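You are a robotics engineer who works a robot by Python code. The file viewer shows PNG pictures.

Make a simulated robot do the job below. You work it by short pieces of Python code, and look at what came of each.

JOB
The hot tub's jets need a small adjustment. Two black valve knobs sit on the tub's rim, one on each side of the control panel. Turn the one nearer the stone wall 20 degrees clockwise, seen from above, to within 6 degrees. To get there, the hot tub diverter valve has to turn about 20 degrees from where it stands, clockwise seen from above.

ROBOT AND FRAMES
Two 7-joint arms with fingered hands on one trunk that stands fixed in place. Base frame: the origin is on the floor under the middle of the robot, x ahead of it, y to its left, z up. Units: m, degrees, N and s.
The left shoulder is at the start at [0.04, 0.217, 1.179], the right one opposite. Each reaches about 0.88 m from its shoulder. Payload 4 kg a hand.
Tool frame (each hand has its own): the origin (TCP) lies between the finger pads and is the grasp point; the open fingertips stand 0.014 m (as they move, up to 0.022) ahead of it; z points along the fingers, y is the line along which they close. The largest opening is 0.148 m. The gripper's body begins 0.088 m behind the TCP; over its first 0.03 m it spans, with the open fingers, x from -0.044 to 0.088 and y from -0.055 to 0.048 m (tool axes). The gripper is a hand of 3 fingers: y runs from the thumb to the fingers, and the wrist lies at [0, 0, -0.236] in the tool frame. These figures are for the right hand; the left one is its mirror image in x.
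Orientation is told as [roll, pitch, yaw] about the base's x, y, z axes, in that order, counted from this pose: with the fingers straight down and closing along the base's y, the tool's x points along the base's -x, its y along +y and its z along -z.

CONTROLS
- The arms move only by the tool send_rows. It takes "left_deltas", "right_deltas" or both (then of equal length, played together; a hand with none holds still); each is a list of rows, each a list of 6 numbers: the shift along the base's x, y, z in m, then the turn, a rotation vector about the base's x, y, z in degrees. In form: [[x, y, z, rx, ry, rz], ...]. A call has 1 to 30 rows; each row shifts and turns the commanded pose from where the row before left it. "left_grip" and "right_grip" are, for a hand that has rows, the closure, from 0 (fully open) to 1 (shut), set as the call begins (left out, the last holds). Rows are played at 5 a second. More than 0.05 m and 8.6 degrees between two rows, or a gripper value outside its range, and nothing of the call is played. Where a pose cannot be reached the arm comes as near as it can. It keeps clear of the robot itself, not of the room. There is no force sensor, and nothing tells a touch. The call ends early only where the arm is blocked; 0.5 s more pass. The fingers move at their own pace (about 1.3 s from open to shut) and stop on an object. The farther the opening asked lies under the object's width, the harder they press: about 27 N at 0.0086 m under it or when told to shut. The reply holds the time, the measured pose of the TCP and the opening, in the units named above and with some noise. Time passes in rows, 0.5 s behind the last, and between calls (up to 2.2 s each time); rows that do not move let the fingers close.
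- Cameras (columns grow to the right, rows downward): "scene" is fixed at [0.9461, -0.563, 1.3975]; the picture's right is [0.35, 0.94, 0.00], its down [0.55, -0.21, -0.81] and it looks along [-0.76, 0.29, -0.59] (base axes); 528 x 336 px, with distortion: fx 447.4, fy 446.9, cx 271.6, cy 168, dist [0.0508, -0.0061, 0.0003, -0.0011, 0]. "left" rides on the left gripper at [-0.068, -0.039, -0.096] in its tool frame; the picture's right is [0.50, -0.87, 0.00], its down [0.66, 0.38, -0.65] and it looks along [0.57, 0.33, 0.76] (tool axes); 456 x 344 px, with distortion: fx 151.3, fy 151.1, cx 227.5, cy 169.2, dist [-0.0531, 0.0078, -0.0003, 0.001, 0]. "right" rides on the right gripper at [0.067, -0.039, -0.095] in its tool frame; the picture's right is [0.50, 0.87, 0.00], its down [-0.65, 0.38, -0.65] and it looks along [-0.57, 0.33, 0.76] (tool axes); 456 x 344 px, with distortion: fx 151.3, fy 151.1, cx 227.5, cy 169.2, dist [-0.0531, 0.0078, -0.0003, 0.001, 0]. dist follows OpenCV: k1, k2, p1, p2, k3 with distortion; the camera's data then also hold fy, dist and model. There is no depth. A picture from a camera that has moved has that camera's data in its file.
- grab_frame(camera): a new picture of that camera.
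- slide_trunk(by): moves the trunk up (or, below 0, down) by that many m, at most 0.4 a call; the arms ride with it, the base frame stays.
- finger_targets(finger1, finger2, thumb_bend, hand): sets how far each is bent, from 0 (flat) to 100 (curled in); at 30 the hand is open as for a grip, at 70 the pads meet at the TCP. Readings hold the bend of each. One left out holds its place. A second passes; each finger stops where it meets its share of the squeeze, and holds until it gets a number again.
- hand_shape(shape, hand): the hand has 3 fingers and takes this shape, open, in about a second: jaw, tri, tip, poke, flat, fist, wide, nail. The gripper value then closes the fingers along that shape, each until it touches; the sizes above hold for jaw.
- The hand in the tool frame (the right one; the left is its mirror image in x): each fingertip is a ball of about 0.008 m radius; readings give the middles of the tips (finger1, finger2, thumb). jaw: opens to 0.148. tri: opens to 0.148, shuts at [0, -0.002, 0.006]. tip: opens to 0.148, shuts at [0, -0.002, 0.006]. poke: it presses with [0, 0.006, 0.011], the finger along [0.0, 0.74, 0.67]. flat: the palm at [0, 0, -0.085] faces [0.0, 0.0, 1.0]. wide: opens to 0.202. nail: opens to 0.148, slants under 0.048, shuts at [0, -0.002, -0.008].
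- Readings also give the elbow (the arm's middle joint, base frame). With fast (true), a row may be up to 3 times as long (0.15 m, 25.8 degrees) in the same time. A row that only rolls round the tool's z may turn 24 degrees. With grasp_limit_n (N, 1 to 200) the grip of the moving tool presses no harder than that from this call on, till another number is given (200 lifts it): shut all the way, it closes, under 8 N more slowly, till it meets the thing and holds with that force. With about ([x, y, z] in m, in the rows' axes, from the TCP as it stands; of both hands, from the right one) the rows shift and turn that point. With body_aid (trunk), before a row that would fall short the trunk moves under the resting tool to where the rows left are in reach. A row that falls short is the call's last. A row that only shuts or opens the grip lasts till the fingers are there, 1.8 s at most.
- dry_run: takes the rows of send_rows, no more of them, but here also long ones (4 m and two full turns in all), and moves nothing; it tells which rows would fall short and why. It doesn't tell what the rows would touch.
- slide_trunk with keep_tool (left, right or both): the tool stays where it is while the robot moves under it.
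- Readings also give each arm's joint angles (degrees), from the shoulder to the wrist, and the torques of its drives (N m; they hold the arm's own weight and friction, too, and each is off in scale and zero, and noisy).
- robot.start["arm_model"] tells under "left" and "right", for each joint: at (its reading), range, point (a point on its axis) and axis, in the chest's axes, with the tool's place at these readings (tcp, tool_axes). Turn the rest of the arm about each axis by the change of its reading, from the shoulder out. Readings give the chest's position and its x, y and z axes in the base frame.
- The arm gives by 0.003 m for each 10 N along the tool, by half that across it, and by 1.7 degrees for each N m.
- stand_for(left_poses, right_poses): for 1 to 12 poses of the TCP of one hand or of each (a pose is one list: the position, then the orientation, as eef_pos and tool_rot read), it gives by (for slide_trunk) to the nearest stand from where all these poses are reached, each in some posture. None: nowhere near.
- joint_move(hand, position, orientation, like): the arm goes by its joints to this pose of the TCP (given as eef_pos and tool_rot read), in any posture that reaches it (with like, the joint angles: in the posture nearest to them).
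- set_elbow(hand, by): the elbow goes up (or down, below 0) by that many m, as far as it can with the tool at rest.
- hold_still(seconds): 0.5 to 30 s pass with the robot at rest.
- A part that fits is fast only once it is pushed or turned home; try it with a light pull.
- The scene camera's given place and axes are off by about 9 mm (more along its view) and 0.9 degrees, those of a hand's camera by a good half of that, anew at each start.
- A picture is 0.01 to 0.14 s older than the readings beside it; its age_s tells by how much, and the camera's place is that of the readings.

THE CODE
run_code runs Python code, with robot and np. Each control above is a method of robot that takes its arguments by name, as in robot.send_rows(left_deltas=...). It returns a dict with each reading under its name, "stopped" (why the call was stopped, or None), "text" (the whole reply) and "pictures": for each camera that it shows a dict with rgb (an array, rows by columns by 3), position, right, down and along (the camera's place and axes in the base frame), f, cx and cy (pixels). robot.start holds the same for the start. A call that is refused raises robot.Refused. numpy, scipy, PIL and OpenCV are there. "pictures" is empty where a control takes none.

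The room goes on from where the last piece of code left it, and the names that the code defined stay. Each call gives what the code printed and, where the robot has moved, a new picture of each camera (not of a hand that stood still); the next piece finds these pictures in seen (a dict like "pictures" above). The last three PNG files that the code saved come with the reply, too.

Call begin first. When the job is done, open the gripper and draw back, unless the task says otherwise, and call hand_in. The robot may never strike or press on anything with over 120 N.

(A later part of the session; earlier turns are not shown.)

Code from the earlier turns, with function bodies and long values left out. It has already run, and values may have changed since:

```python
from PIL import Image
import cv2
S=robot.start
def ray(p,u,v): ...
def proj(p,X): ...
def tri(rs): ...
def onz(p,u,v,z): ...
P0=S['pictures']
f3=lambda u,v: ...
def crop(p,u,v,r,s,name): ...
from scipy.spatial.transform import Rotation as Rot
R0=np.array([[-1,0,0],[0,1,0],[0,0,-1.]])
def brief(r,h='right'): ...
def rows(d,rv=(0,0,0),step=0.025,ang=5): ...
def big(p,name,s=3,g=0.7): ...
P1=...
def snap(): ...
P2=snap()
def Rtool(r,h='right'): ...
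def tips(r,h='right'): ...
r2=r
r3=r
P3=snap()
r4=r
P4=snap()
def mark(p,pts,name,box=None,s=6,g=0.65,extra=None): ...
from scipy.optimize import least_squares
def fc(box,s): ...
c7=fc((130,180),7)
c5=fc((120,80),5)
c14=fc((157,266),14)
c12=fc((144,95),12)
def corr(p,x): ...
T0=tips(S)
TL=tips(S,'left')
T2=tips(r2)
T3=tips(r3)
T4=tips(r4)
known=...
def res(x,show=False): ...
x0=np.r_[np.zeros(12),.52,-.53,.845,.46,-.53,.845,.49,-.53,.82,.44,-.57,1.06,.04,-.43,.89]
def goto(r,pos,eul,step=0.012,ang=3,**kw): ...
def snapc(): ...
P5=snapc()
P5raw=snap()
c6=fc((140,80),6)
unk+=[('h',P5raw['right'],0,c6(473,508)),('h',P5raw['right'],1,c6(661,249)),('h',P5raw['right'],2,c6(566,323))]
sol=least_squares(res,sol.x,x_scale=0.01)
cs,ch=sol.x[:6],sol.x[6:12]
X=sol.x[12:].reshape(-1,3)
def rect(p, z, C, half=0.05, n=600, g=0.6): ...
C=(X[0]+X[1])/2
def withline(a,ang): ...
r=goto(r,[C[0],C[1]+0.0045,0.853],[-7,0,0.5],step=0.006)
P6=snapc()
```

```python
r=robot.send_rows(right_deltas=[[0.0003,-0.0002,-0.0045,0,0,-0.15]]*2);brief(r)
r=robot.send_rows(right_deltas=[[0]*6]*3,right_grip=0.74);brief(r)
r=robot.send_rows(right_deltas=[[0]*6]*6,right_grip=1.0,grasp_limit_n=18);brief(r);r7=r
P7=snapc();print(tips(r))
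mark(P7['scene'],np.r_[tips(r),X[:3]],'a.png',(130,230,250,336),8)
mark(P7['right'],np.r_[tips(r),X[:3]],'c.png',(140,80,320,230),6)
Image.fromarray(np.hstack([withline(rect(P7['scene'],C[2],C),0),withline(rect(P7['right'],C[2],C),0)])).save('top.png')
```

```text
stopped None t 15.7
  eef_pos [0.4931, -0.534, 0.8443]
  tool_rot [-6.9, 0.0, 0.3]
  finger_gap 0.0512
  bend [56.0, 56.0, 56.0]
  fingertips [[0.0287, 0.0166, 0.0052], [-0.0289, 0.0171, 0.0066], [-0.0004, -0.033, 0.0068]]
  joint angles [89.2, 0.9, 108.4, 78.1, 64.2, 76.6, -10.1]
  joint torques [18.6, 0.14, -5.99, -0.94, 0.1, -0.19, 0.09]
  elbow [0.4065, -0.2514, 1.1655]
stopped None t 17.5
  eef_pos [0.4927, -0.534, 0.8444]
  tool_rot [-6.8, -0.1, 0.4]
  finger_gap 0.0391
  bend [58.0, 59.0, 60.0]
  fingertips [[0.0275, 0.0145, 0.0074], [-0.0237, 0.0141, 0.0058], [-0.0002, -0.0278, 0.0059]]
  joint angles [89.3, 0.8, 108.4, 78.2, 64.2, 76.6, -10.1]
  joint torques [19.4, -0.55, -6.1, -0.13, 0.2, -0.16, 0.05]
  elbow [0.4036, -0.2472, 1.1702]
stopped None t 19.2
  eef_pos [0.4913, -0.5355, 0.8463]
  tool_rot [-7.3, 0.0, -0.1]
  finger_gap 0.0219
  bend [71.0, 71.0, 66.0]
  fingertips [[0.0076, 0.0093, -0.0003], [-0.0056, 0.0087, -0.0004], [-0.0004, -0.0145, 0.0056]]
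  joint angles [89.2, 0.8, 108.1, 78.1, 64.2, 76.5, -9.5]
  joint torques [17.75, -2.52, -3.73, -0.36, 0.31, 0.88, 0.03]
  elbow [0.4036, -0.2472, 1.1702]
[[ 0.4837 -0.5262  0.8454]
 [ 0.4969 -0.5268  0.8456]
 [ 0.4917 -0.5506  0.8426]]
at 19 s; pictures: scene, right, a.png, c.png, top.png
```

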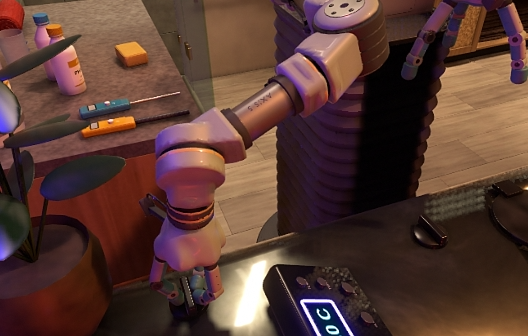

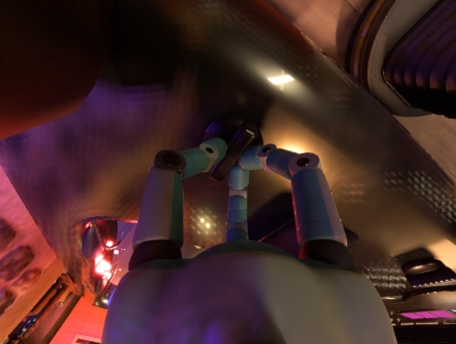

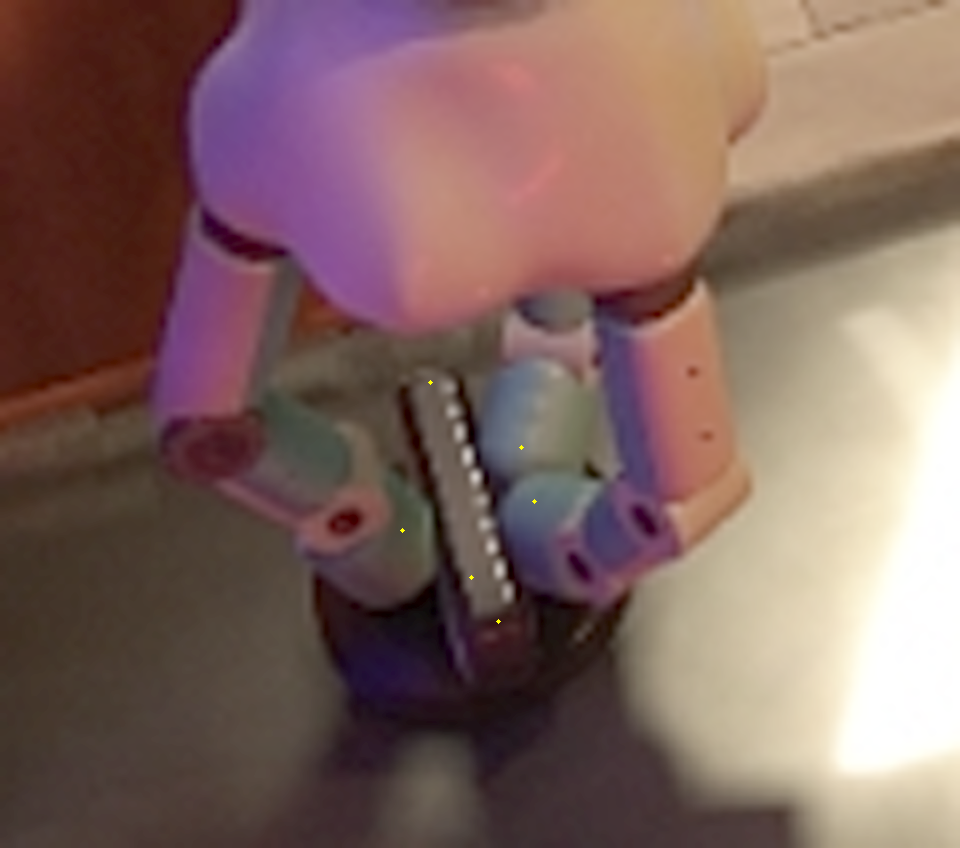

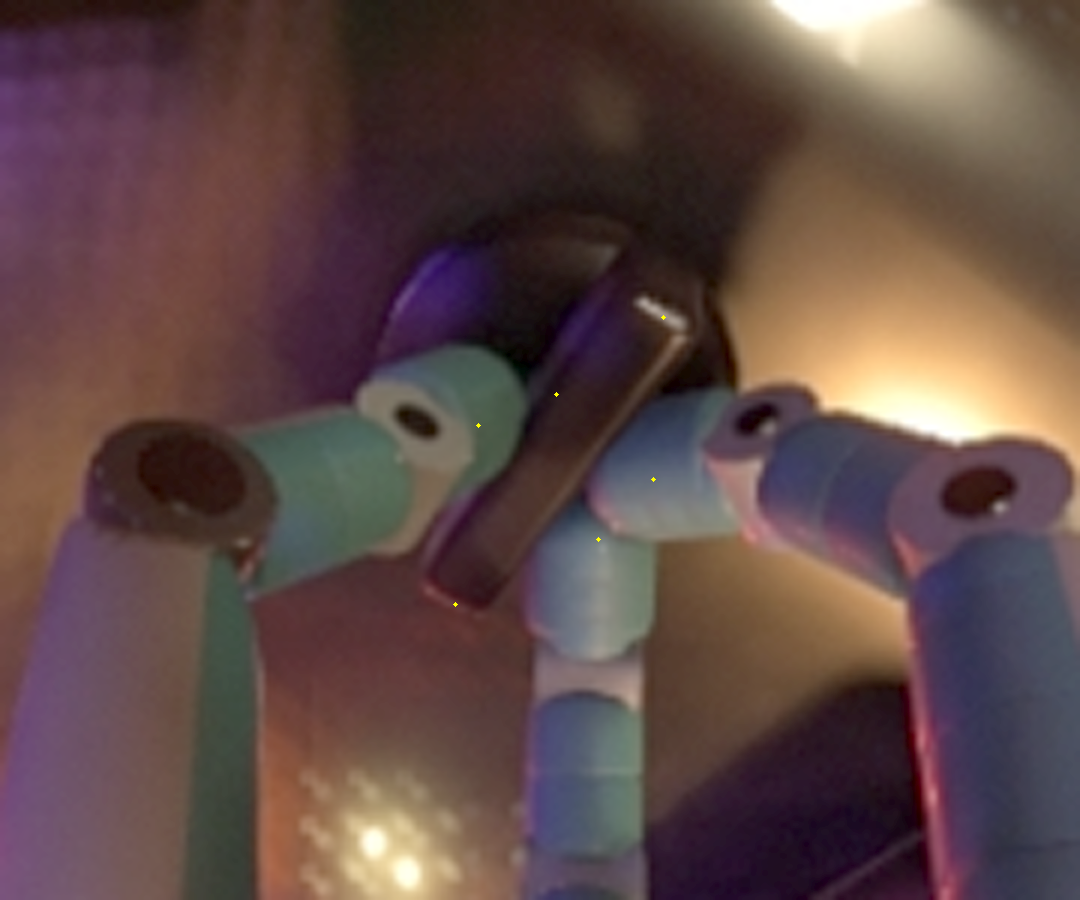

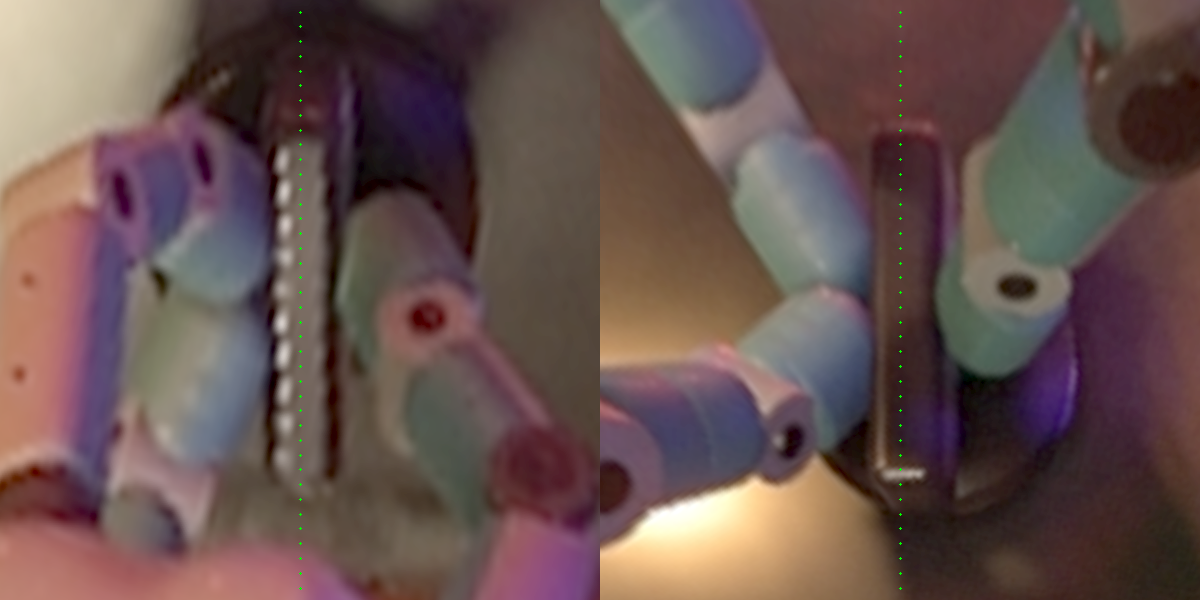

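```python
def turn(r,deg,per=2.0):
    ab=np.array([C[0],C[1],r['right_eef_pos'][2]])-np.array(r['right_eef_pos'])
    n=int(np.ceil(abs(deg)/per))
    return robot.send_rows(right_deltas=[[0,0,0,0,0,deg/n]]*n,about=[float(a) for a in ab])
def show(r,ang):
    P=snapc();print(tips(r))
    mark(P['scene'],tips(r),'a.png',(130,230,250,336),8)
    mark(P['right'],tips(r),'c.png',(140,80,320,230),6)
    Image.fromarray(np.hstack([withline(rect(P['scene'],C[2],C),ang),withline(rect(P['right'],C[2],C),ang)])).save('top.png')
    return P
r=turn(r,-10);brief(r);P8=show(r,-10)
```

```text
stopped None t 20.7
  eef_pos [0.4933, -0.5366, 0.8463]
  tool_rot [-7.2, -0.2, -9.7]
  finger_gap 0.0207
  bend [71.0, 71.0, 66.0]
  fingertips [[0.0083, 0.0081, -0.0001], [-0.0059, 0.01, -0.0007], [-0.0004, -0.0145, 0.0056]]
  joint angles [88.0, 0.8, 106.1, 76.6, 63.2, 79.2, 0.7]
  joint torques [17.21, -0.75, -4.47, -0.05, -0.14, 0.96, 0.17]
  elbow [0.4042, -0.2523, 1.1588]
[[ 0.4865 -0.5273  0.8454]
 [ 0.5008 -0.5277  0.8458]
 [ 0.4912 -0.5515  0.8426]]
at 21 s; pictures: scene, right, a.png, c.png, top.png
```

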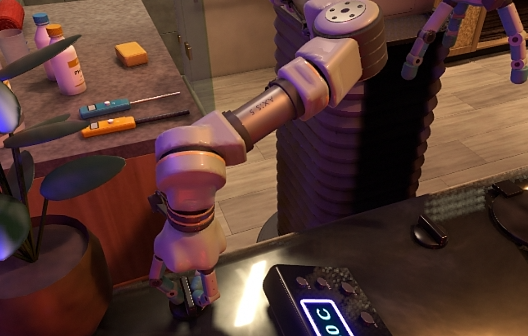

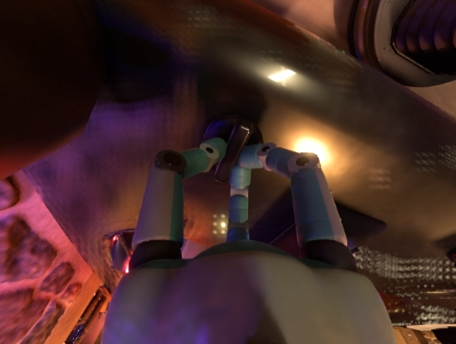

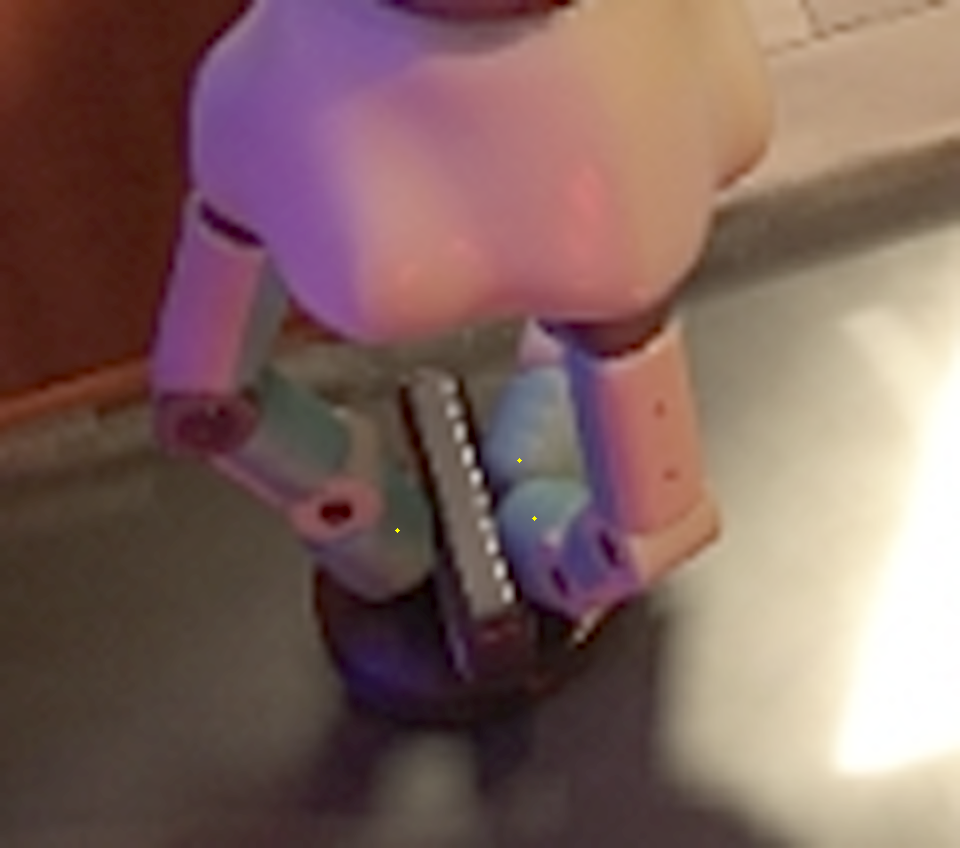

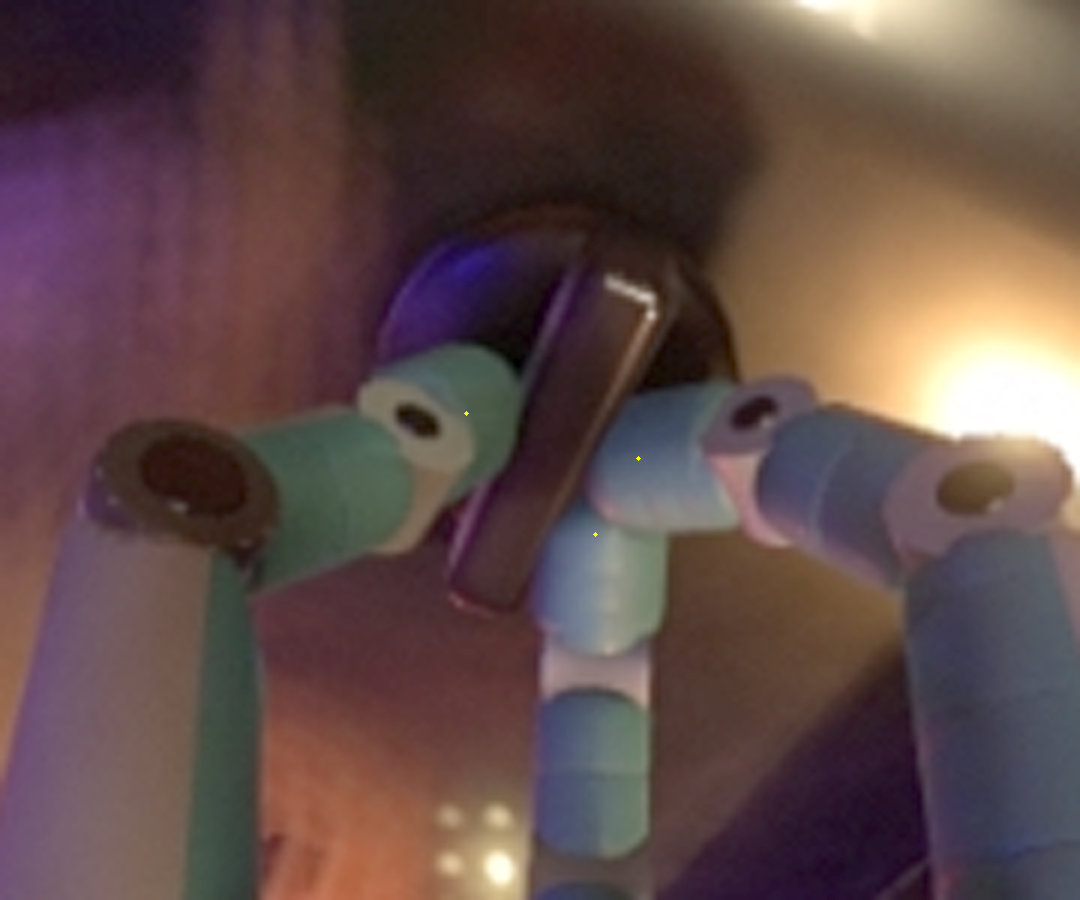

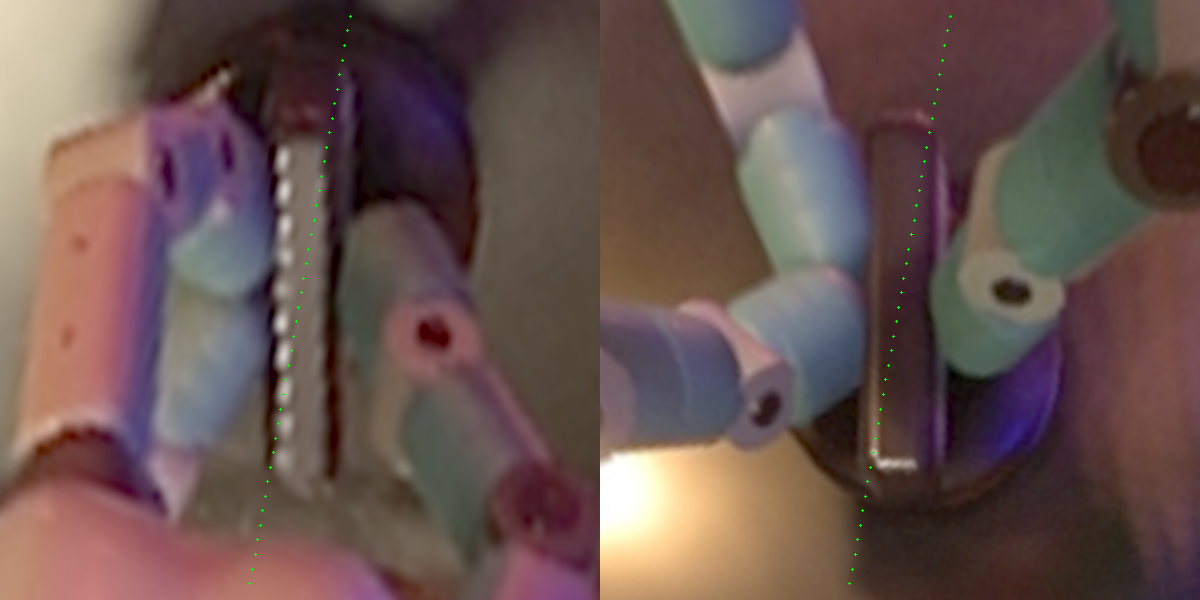

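```python
r=robot.send_rows(right_deltas=[[0]*6]*4,right_grip=0.62);brief(r)
r=robot.send_rows(right_deltas=[[0,0,0.008,0,0,0]]*3)
r=robot.send_rows(right_deltas=[[0]*6]*5,right_grip=0.71,grasp_limit_n=27)
r=robot.hold_still(seconds=1.0);brief(r)
ft=np.array(r['right_fingertips']);mid=(ft[1]+ft[2])/2
def plan(line_deg,ztip,tilt=5):
    v=R0@(ft[1]-ft[2]);a0=np.degrees(np.arctan2(v[1],v[0]))
    ax=np.array([np.cos(np.radians(line_deg)),np.sin(np.radians(line_deg)),0])
    Rr=Rot.from_rotvec(-tilt*ax,degrees=True)*Rot.from_euler('z',line_deg-a0,degrees=True)
    pos=np.array([C[0],C[1]-0.0003,ztip])-Rr.as_matrix()@R0@mid
    return pos,Rr.as_euler('xyz',degrees=True)
print(np.linalg.norm(ft[1]-ft[2]))
pos,e=plan(50,0.862,6);print(pos,e,'wrist',pos+Rot.from_euler('xyz',e,degrees=True).apply([0,0,0.236]))
r=goto(r,pos,e,step=0.006,ang=2);r=robot.hold_still(seconds=0.5);brief(r)
P9=show(r,0)
```

```text
stopped None t 22.4
  eef_pos [0.4933, -0.5348, 0.8436]
  tool_rot [-7.1, -0.1, -9.8]
  finger_gap 0.0572
  bend [56.0, 55.0, 54.0]
  fingertips [[0.0305, 0.018, 0.0048], [-0.0312, 0.0177, 0.0057], [-0.0003, -0.0356, 0.0056]]
  joint angles [87.8, 0.6, 106.2, 76.7, 63.3, 79.3, 0.8]
  joint torques [18.84, 0.54, -5.89, -0.12, 0.0, -0.07, 0.06]
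  elbow [0.405, -0.2473, 1.1606]
stopped None t 26.0
  eef_pos [0.4921, -0.5345, 0.8685]
  tool_rot [-7.1, -0.1, -9.8]
  finger_gap 0.042
  bend [58.0, 58.0, 59.0]
  fingertips [[0.0259, 0.0152, 0.0059], [-0.025, 0.0148, 0.0064], [0.0001, -0.0288, 0.0058]]
  joint angles [90.2, 0.2, 105.2, 78.1, 60.9, 81.0, -0.3]
  joint torques [18.9, -0.29, -6.08, -0.43, 0.01, -0.08, 0.02]
  elbow [0.404, -0.2454, 1.1753]
0.05031232453385552
[ 0.4803 -0.5297  0.8666] [-3.0018 -5.1975 -9.9352] wrist [ 0.4614 -0.5139  1.1013]
stopped None t 27.8
  eef_pos [0.4805, -0.5285, 0.8676]
  tool_rot [-3.2, -5.0, -10.0]
  finger_gap 0.042
  bend [58.0, 58.0, 59.0]
  fingertips [[0.0259, 0.0152, 0.0059], [-0.025, 0.0148, 0.0064], [0.0001, -0.0288, 0.0058]]
  joint angles [92.8, 0.7, 108.5, 85.6, 67.6, 79.6, -9.2]
  joint torques [18.29, -0.72, -6.13, -0.53, 0.07, -0.03, 0.08]
  elbow [0.4064, -0.2515, 1.1875]
[[ 0.4582 -0.5095  0.8586]
 [ 0.5081 -0.5187  0.8626]
 [ 0.4757 -0.5572  0.8634]]
at 28 s; pictures: scene, right, a.png, c.png, top.png
```

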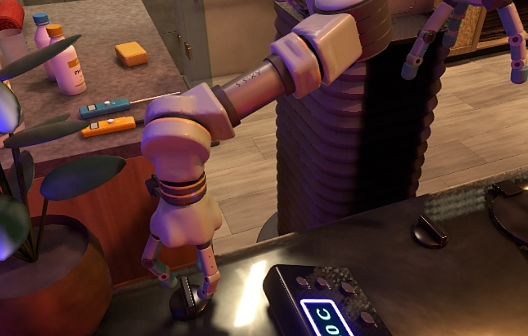

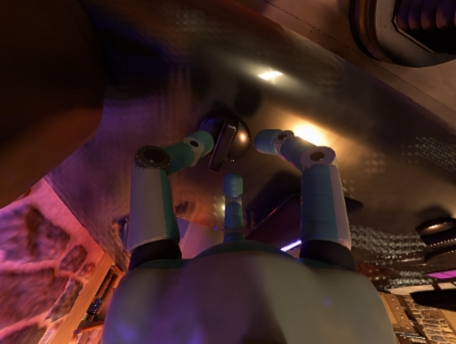

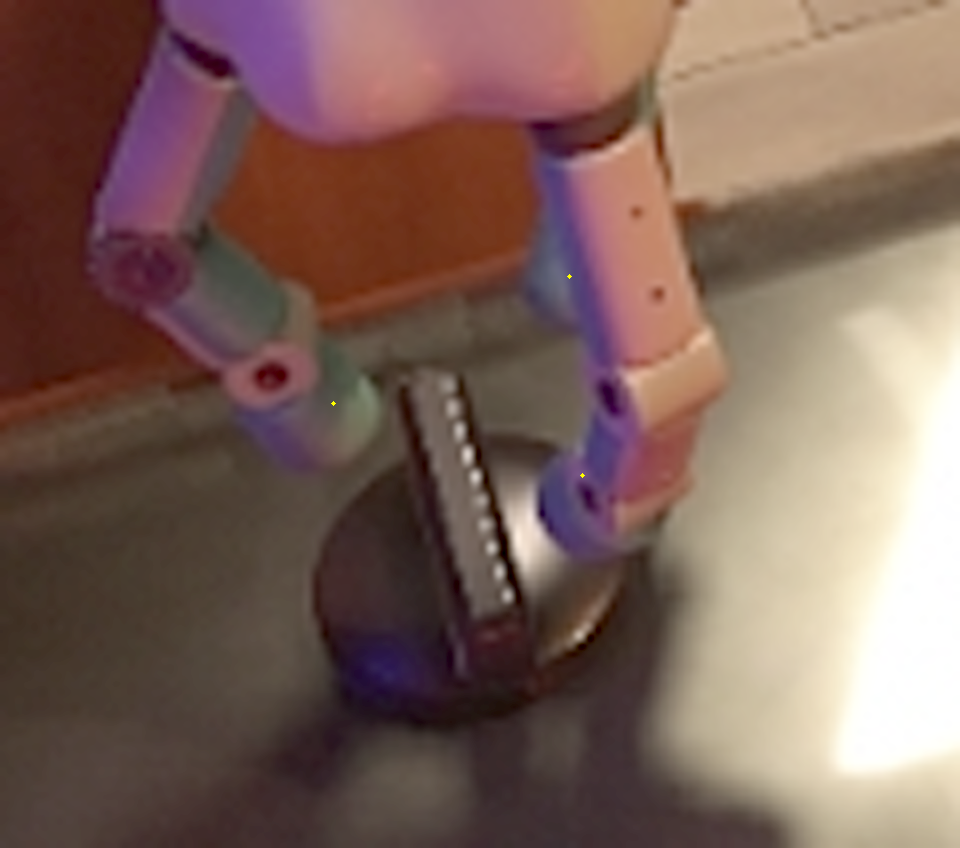

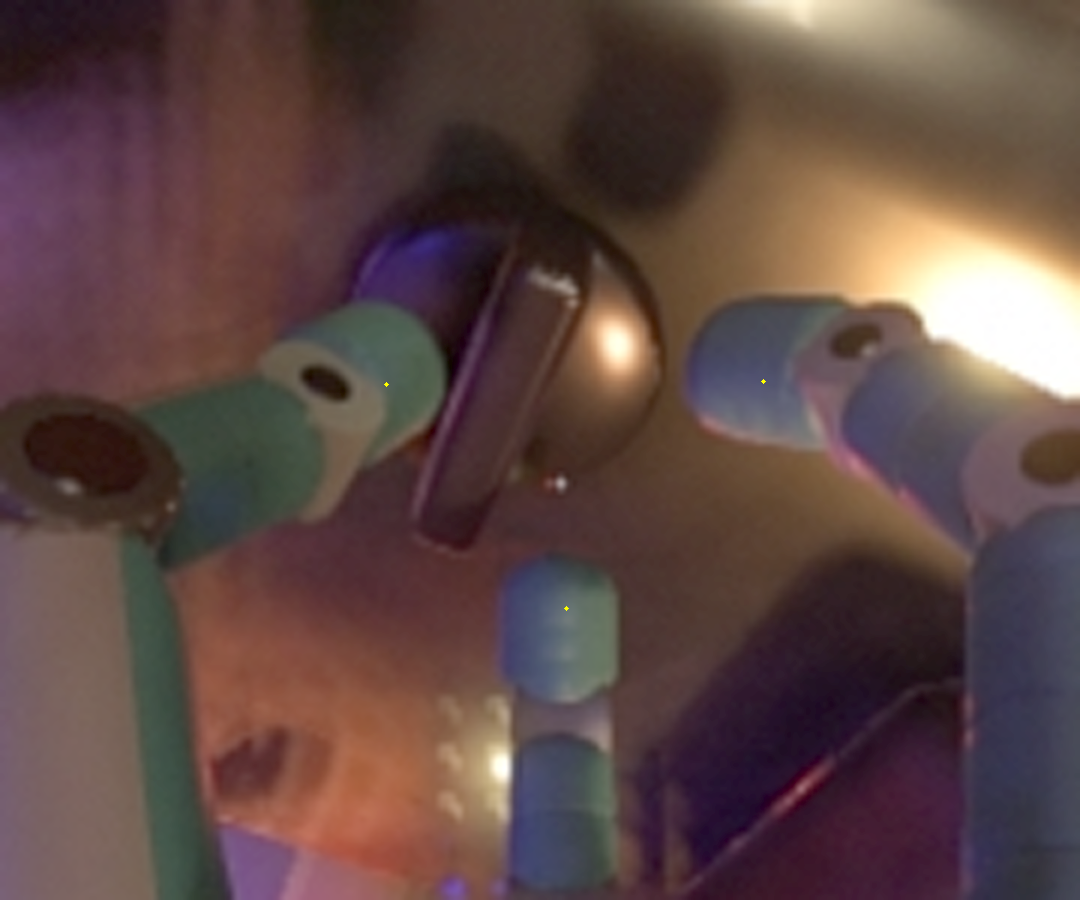

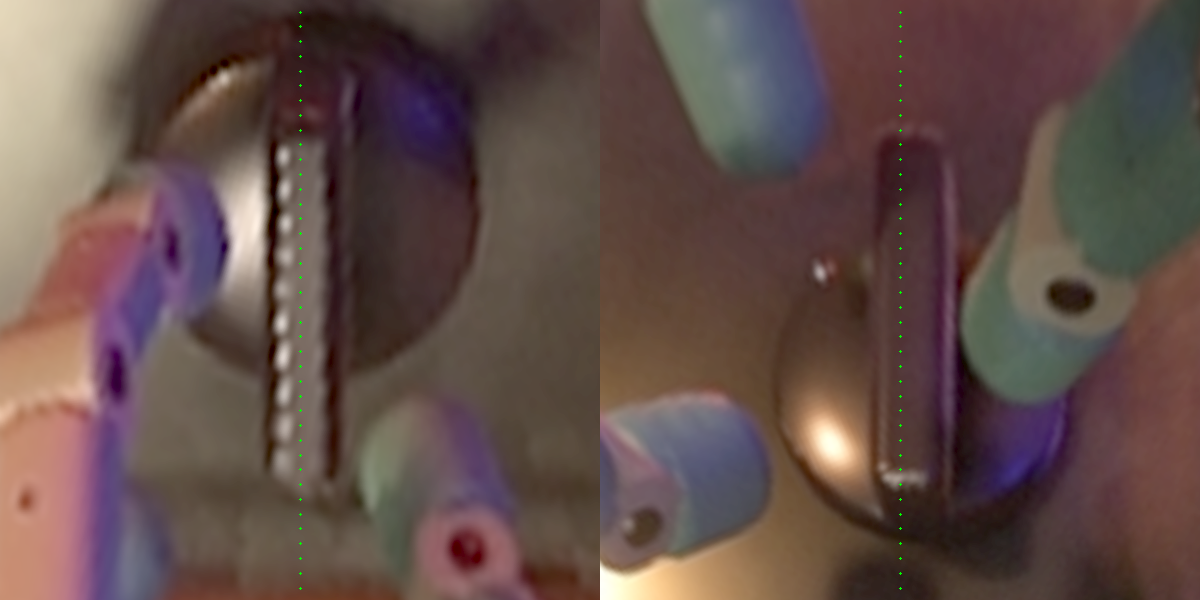

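```python
r=robot.send_rows(right_deltas=rows([0,-0.001,-0.0245],step=0.005));brief(r);print(tips(r))
r=turn(r,-16);brief(r);P10=show(r,0)
```

```text
stopped None t 29.3
  eef_pos [0.4805, -0.5289, 0.8433]
  tool_rot [-3.3, -5.3, -10.0]
  finger_gap 0.0424
  bend [58.0, 59.0, 58.0]
  fingertips [[0.0259, 0.0152, 0.0059], [-0.025, 0.0138, 0.0058], [0.0001, -0.0288, 0.0058]]
  joint angles [90.1, 1.2, 109.3, 84.3, 70.7, 78.3, -8.9]
  joint torques [16.32, 0.57, -4.47, -0.03, -0.04, -0.08, 0.02]
  elbow [0.4045, -0.2528, 1.1742]
[[ 0.4583 -0.5099  0.8342]
 [ 0.5079 -0.5201  0.8391]
 [ 0.4757 -0.5576  0.8392]]
stopped None t 31.6
  eef_pos [0.4839, -0.5285, 0.8438]
  tool_rot [-3.1, -5.4, -25.8]
  finger_gap 0.0425
  bend [58.0, 58.0, 58.0]
  fingertips [[0.0259, 0.0152, 0.0059], [-0.0259, 0.0154, 0.0064], [0.0008, -0.0299, 0.0058]]
  joint angles [88.0, 0.1, 107.2, 83.0, 70.9, 79.3, 8.8]
  joint torques [15.89, 0.22, -4.81, 0.28, -0.02, 0.01, 0.11]
  elbow [0.4019, -0.2484, 1.1632]
[[ 0.4677 -0.5042  0.8347]
 [ 0.5143 -0.5265  0.839 ]
 [ 0.4704 -0.5555  0.8396]]
at 32 s; pictures: scene, right, a.png, c.png, top.png
```

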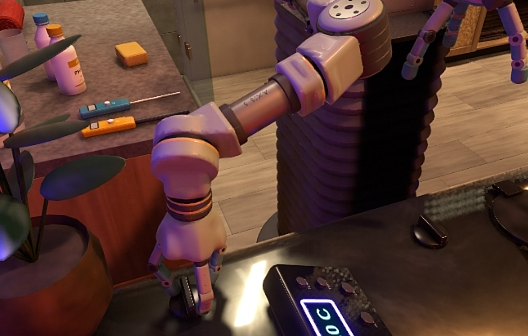

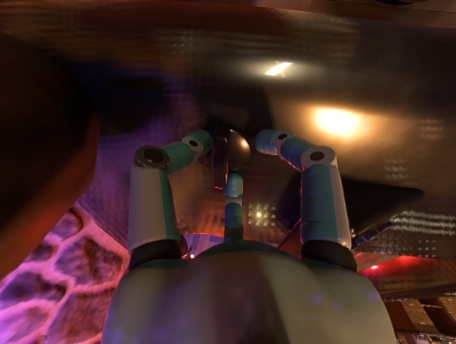

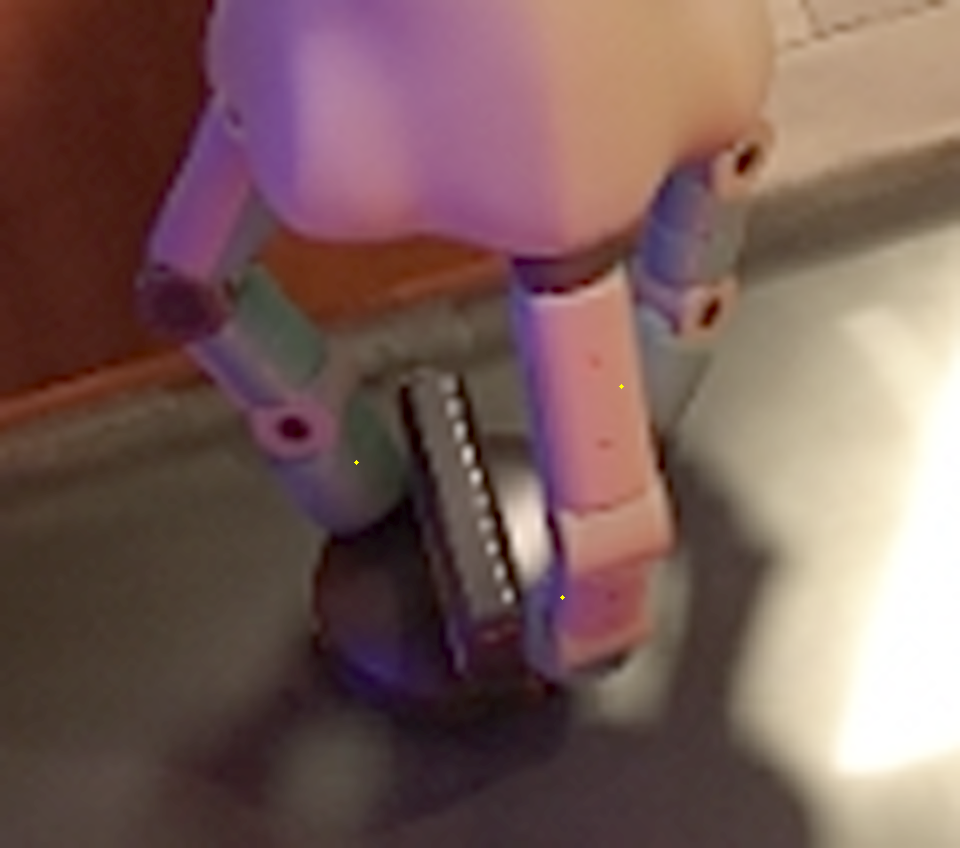

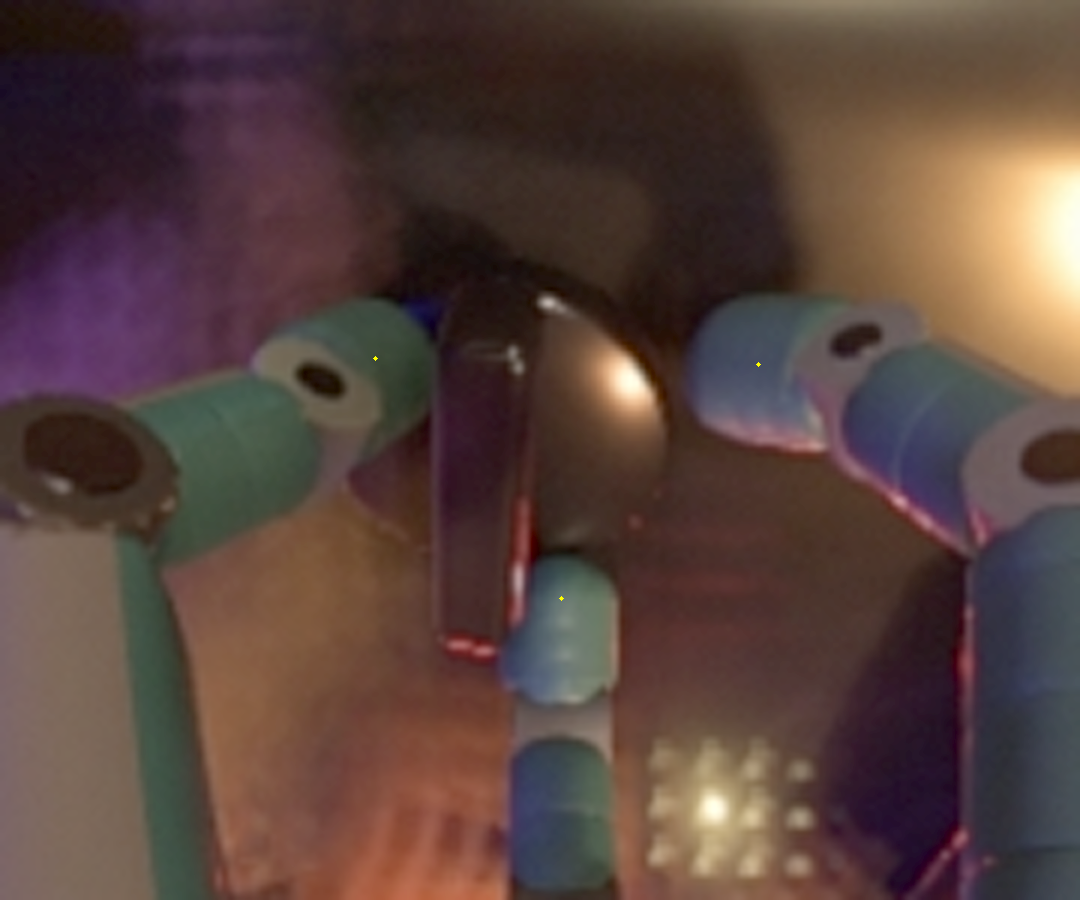

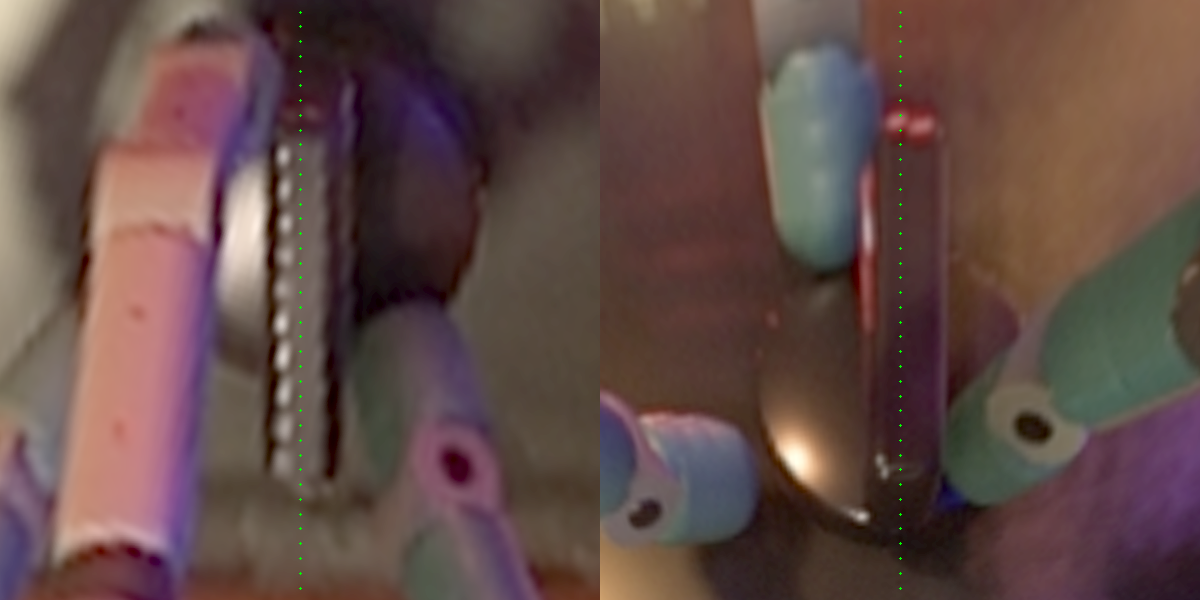

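```python
r=robot.send_rows(right_deltas=[[0,0.0005,0.0007,0,0,0]])
r=turn(r,-12,per=1.5);brief(r);P11=show(r,-10)
```

```text
stopped None t 34.6
  eef_pos [0.4877, -0.5263, 0.8435]
  tool_rot [-3.1, -5.5, -37.8]
  finger_gap 0.0429
  bend [58.0, 59.0, 58.0]
  fingertips [[0.0259, 0.0152, 0.0059], [-0.0249, 0.0145, 0.0056], [-0.0006, -0.03, 0.0059]]
  joint angles [86.5, -0.9, 104.9, 82.3, 70.3, 81.4, 21.9]
  joint torques [16.55, -0.36, -4.5, 0.84, -0.32, 0.34, 0.17]
  elbow [0.4049, -0.2387, 1.1555]
[[ 0.4769 -0.4992  0.8343]
 [ 0.5165 -0.5307  0.8395]
 [ 0.4699 -0.5508  0.8393]]
at 35 s; pictures: scene, right, a.png, c.png, top.png
```

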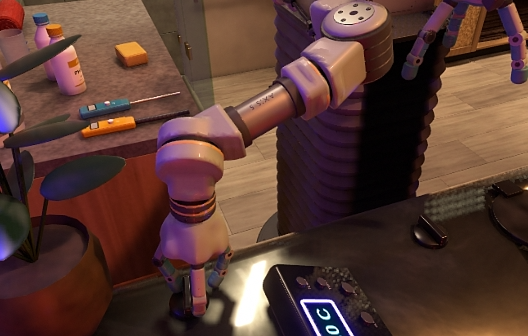

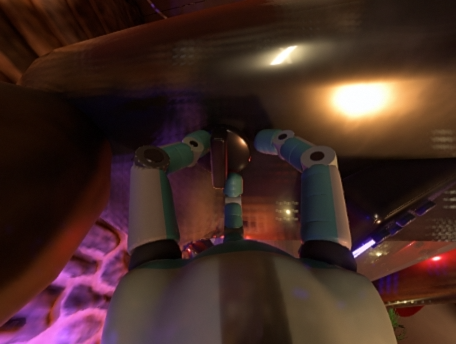

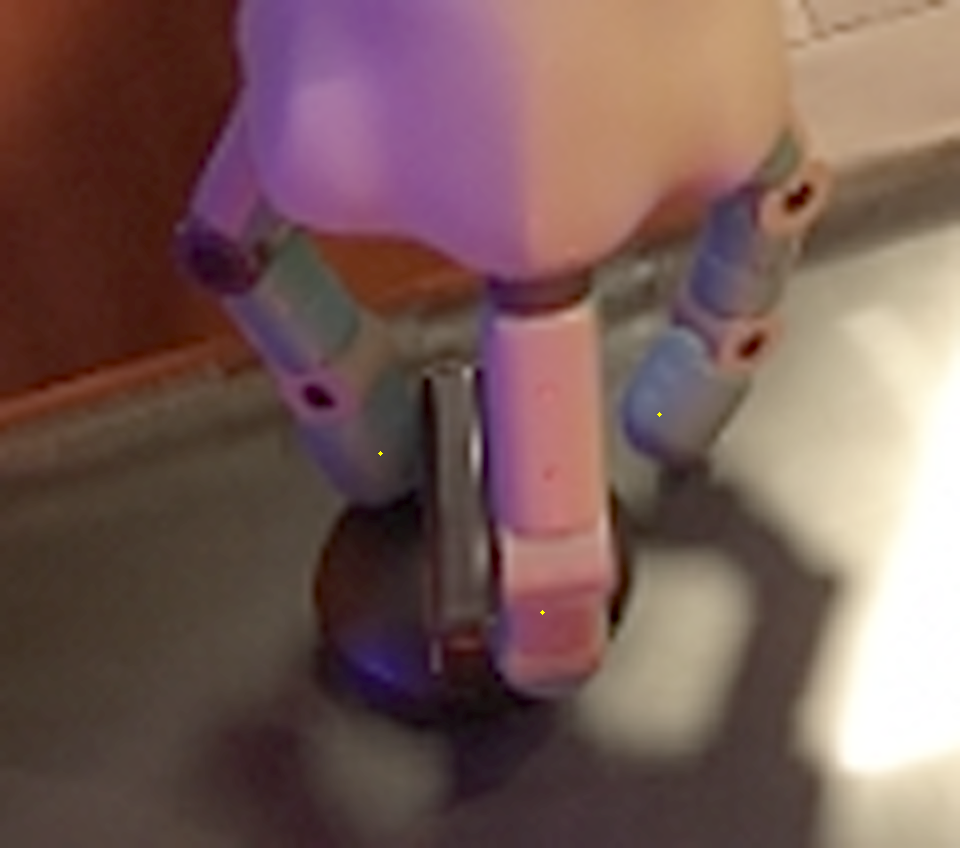

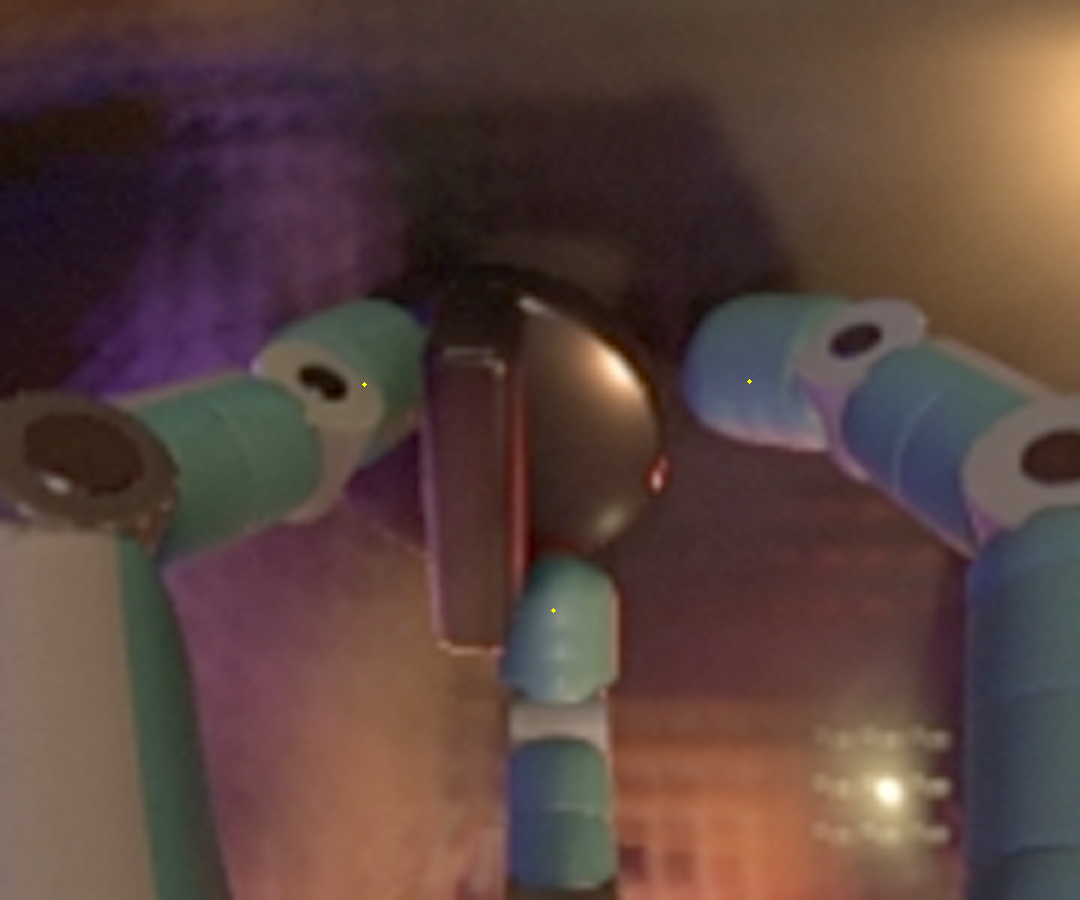

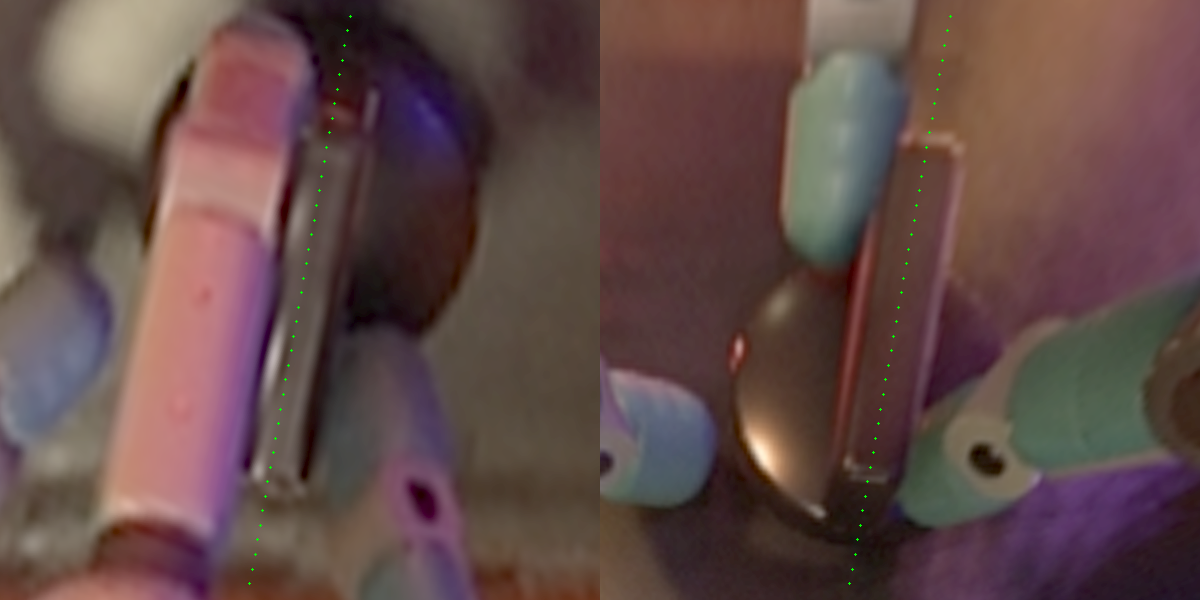

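```python
r=turn(r,-10.3,per=1.5);brief(r);P12=show(r,-20)
```

```text
stopped None t 36.6
  eef_pos [0.4885, -0.5249, 0.8434]
  tool_rot [-3.2, -5.5, -48.0]
  finger_gap 0.0408
  bend [58.0, 58.0, 59.0]
  fingertips [[0.0259, 0.0152, 0.0059], [-0.0263, 0.0154, 0.0056], [0.0002, -0.0287, 0.0066]]
  joint angles [85.2, -1.3, 102.8, 81.0, 69.5, 83.1, 33.5]
  joint torques [16.29, -0.37, -4.7, 0.14, -0.18, 0.64, 0.18]
  elbow [0.4039, -0.2382, 1.1478]
[[ 0.4827 -0.4963  0.8342]
 [ 0.5176 -0.5347  0.8395]
 [ 0.4671 -0.5445  0.8384]]
at 37 s; pictures: scene, right, a.png, c.png, top.png
```

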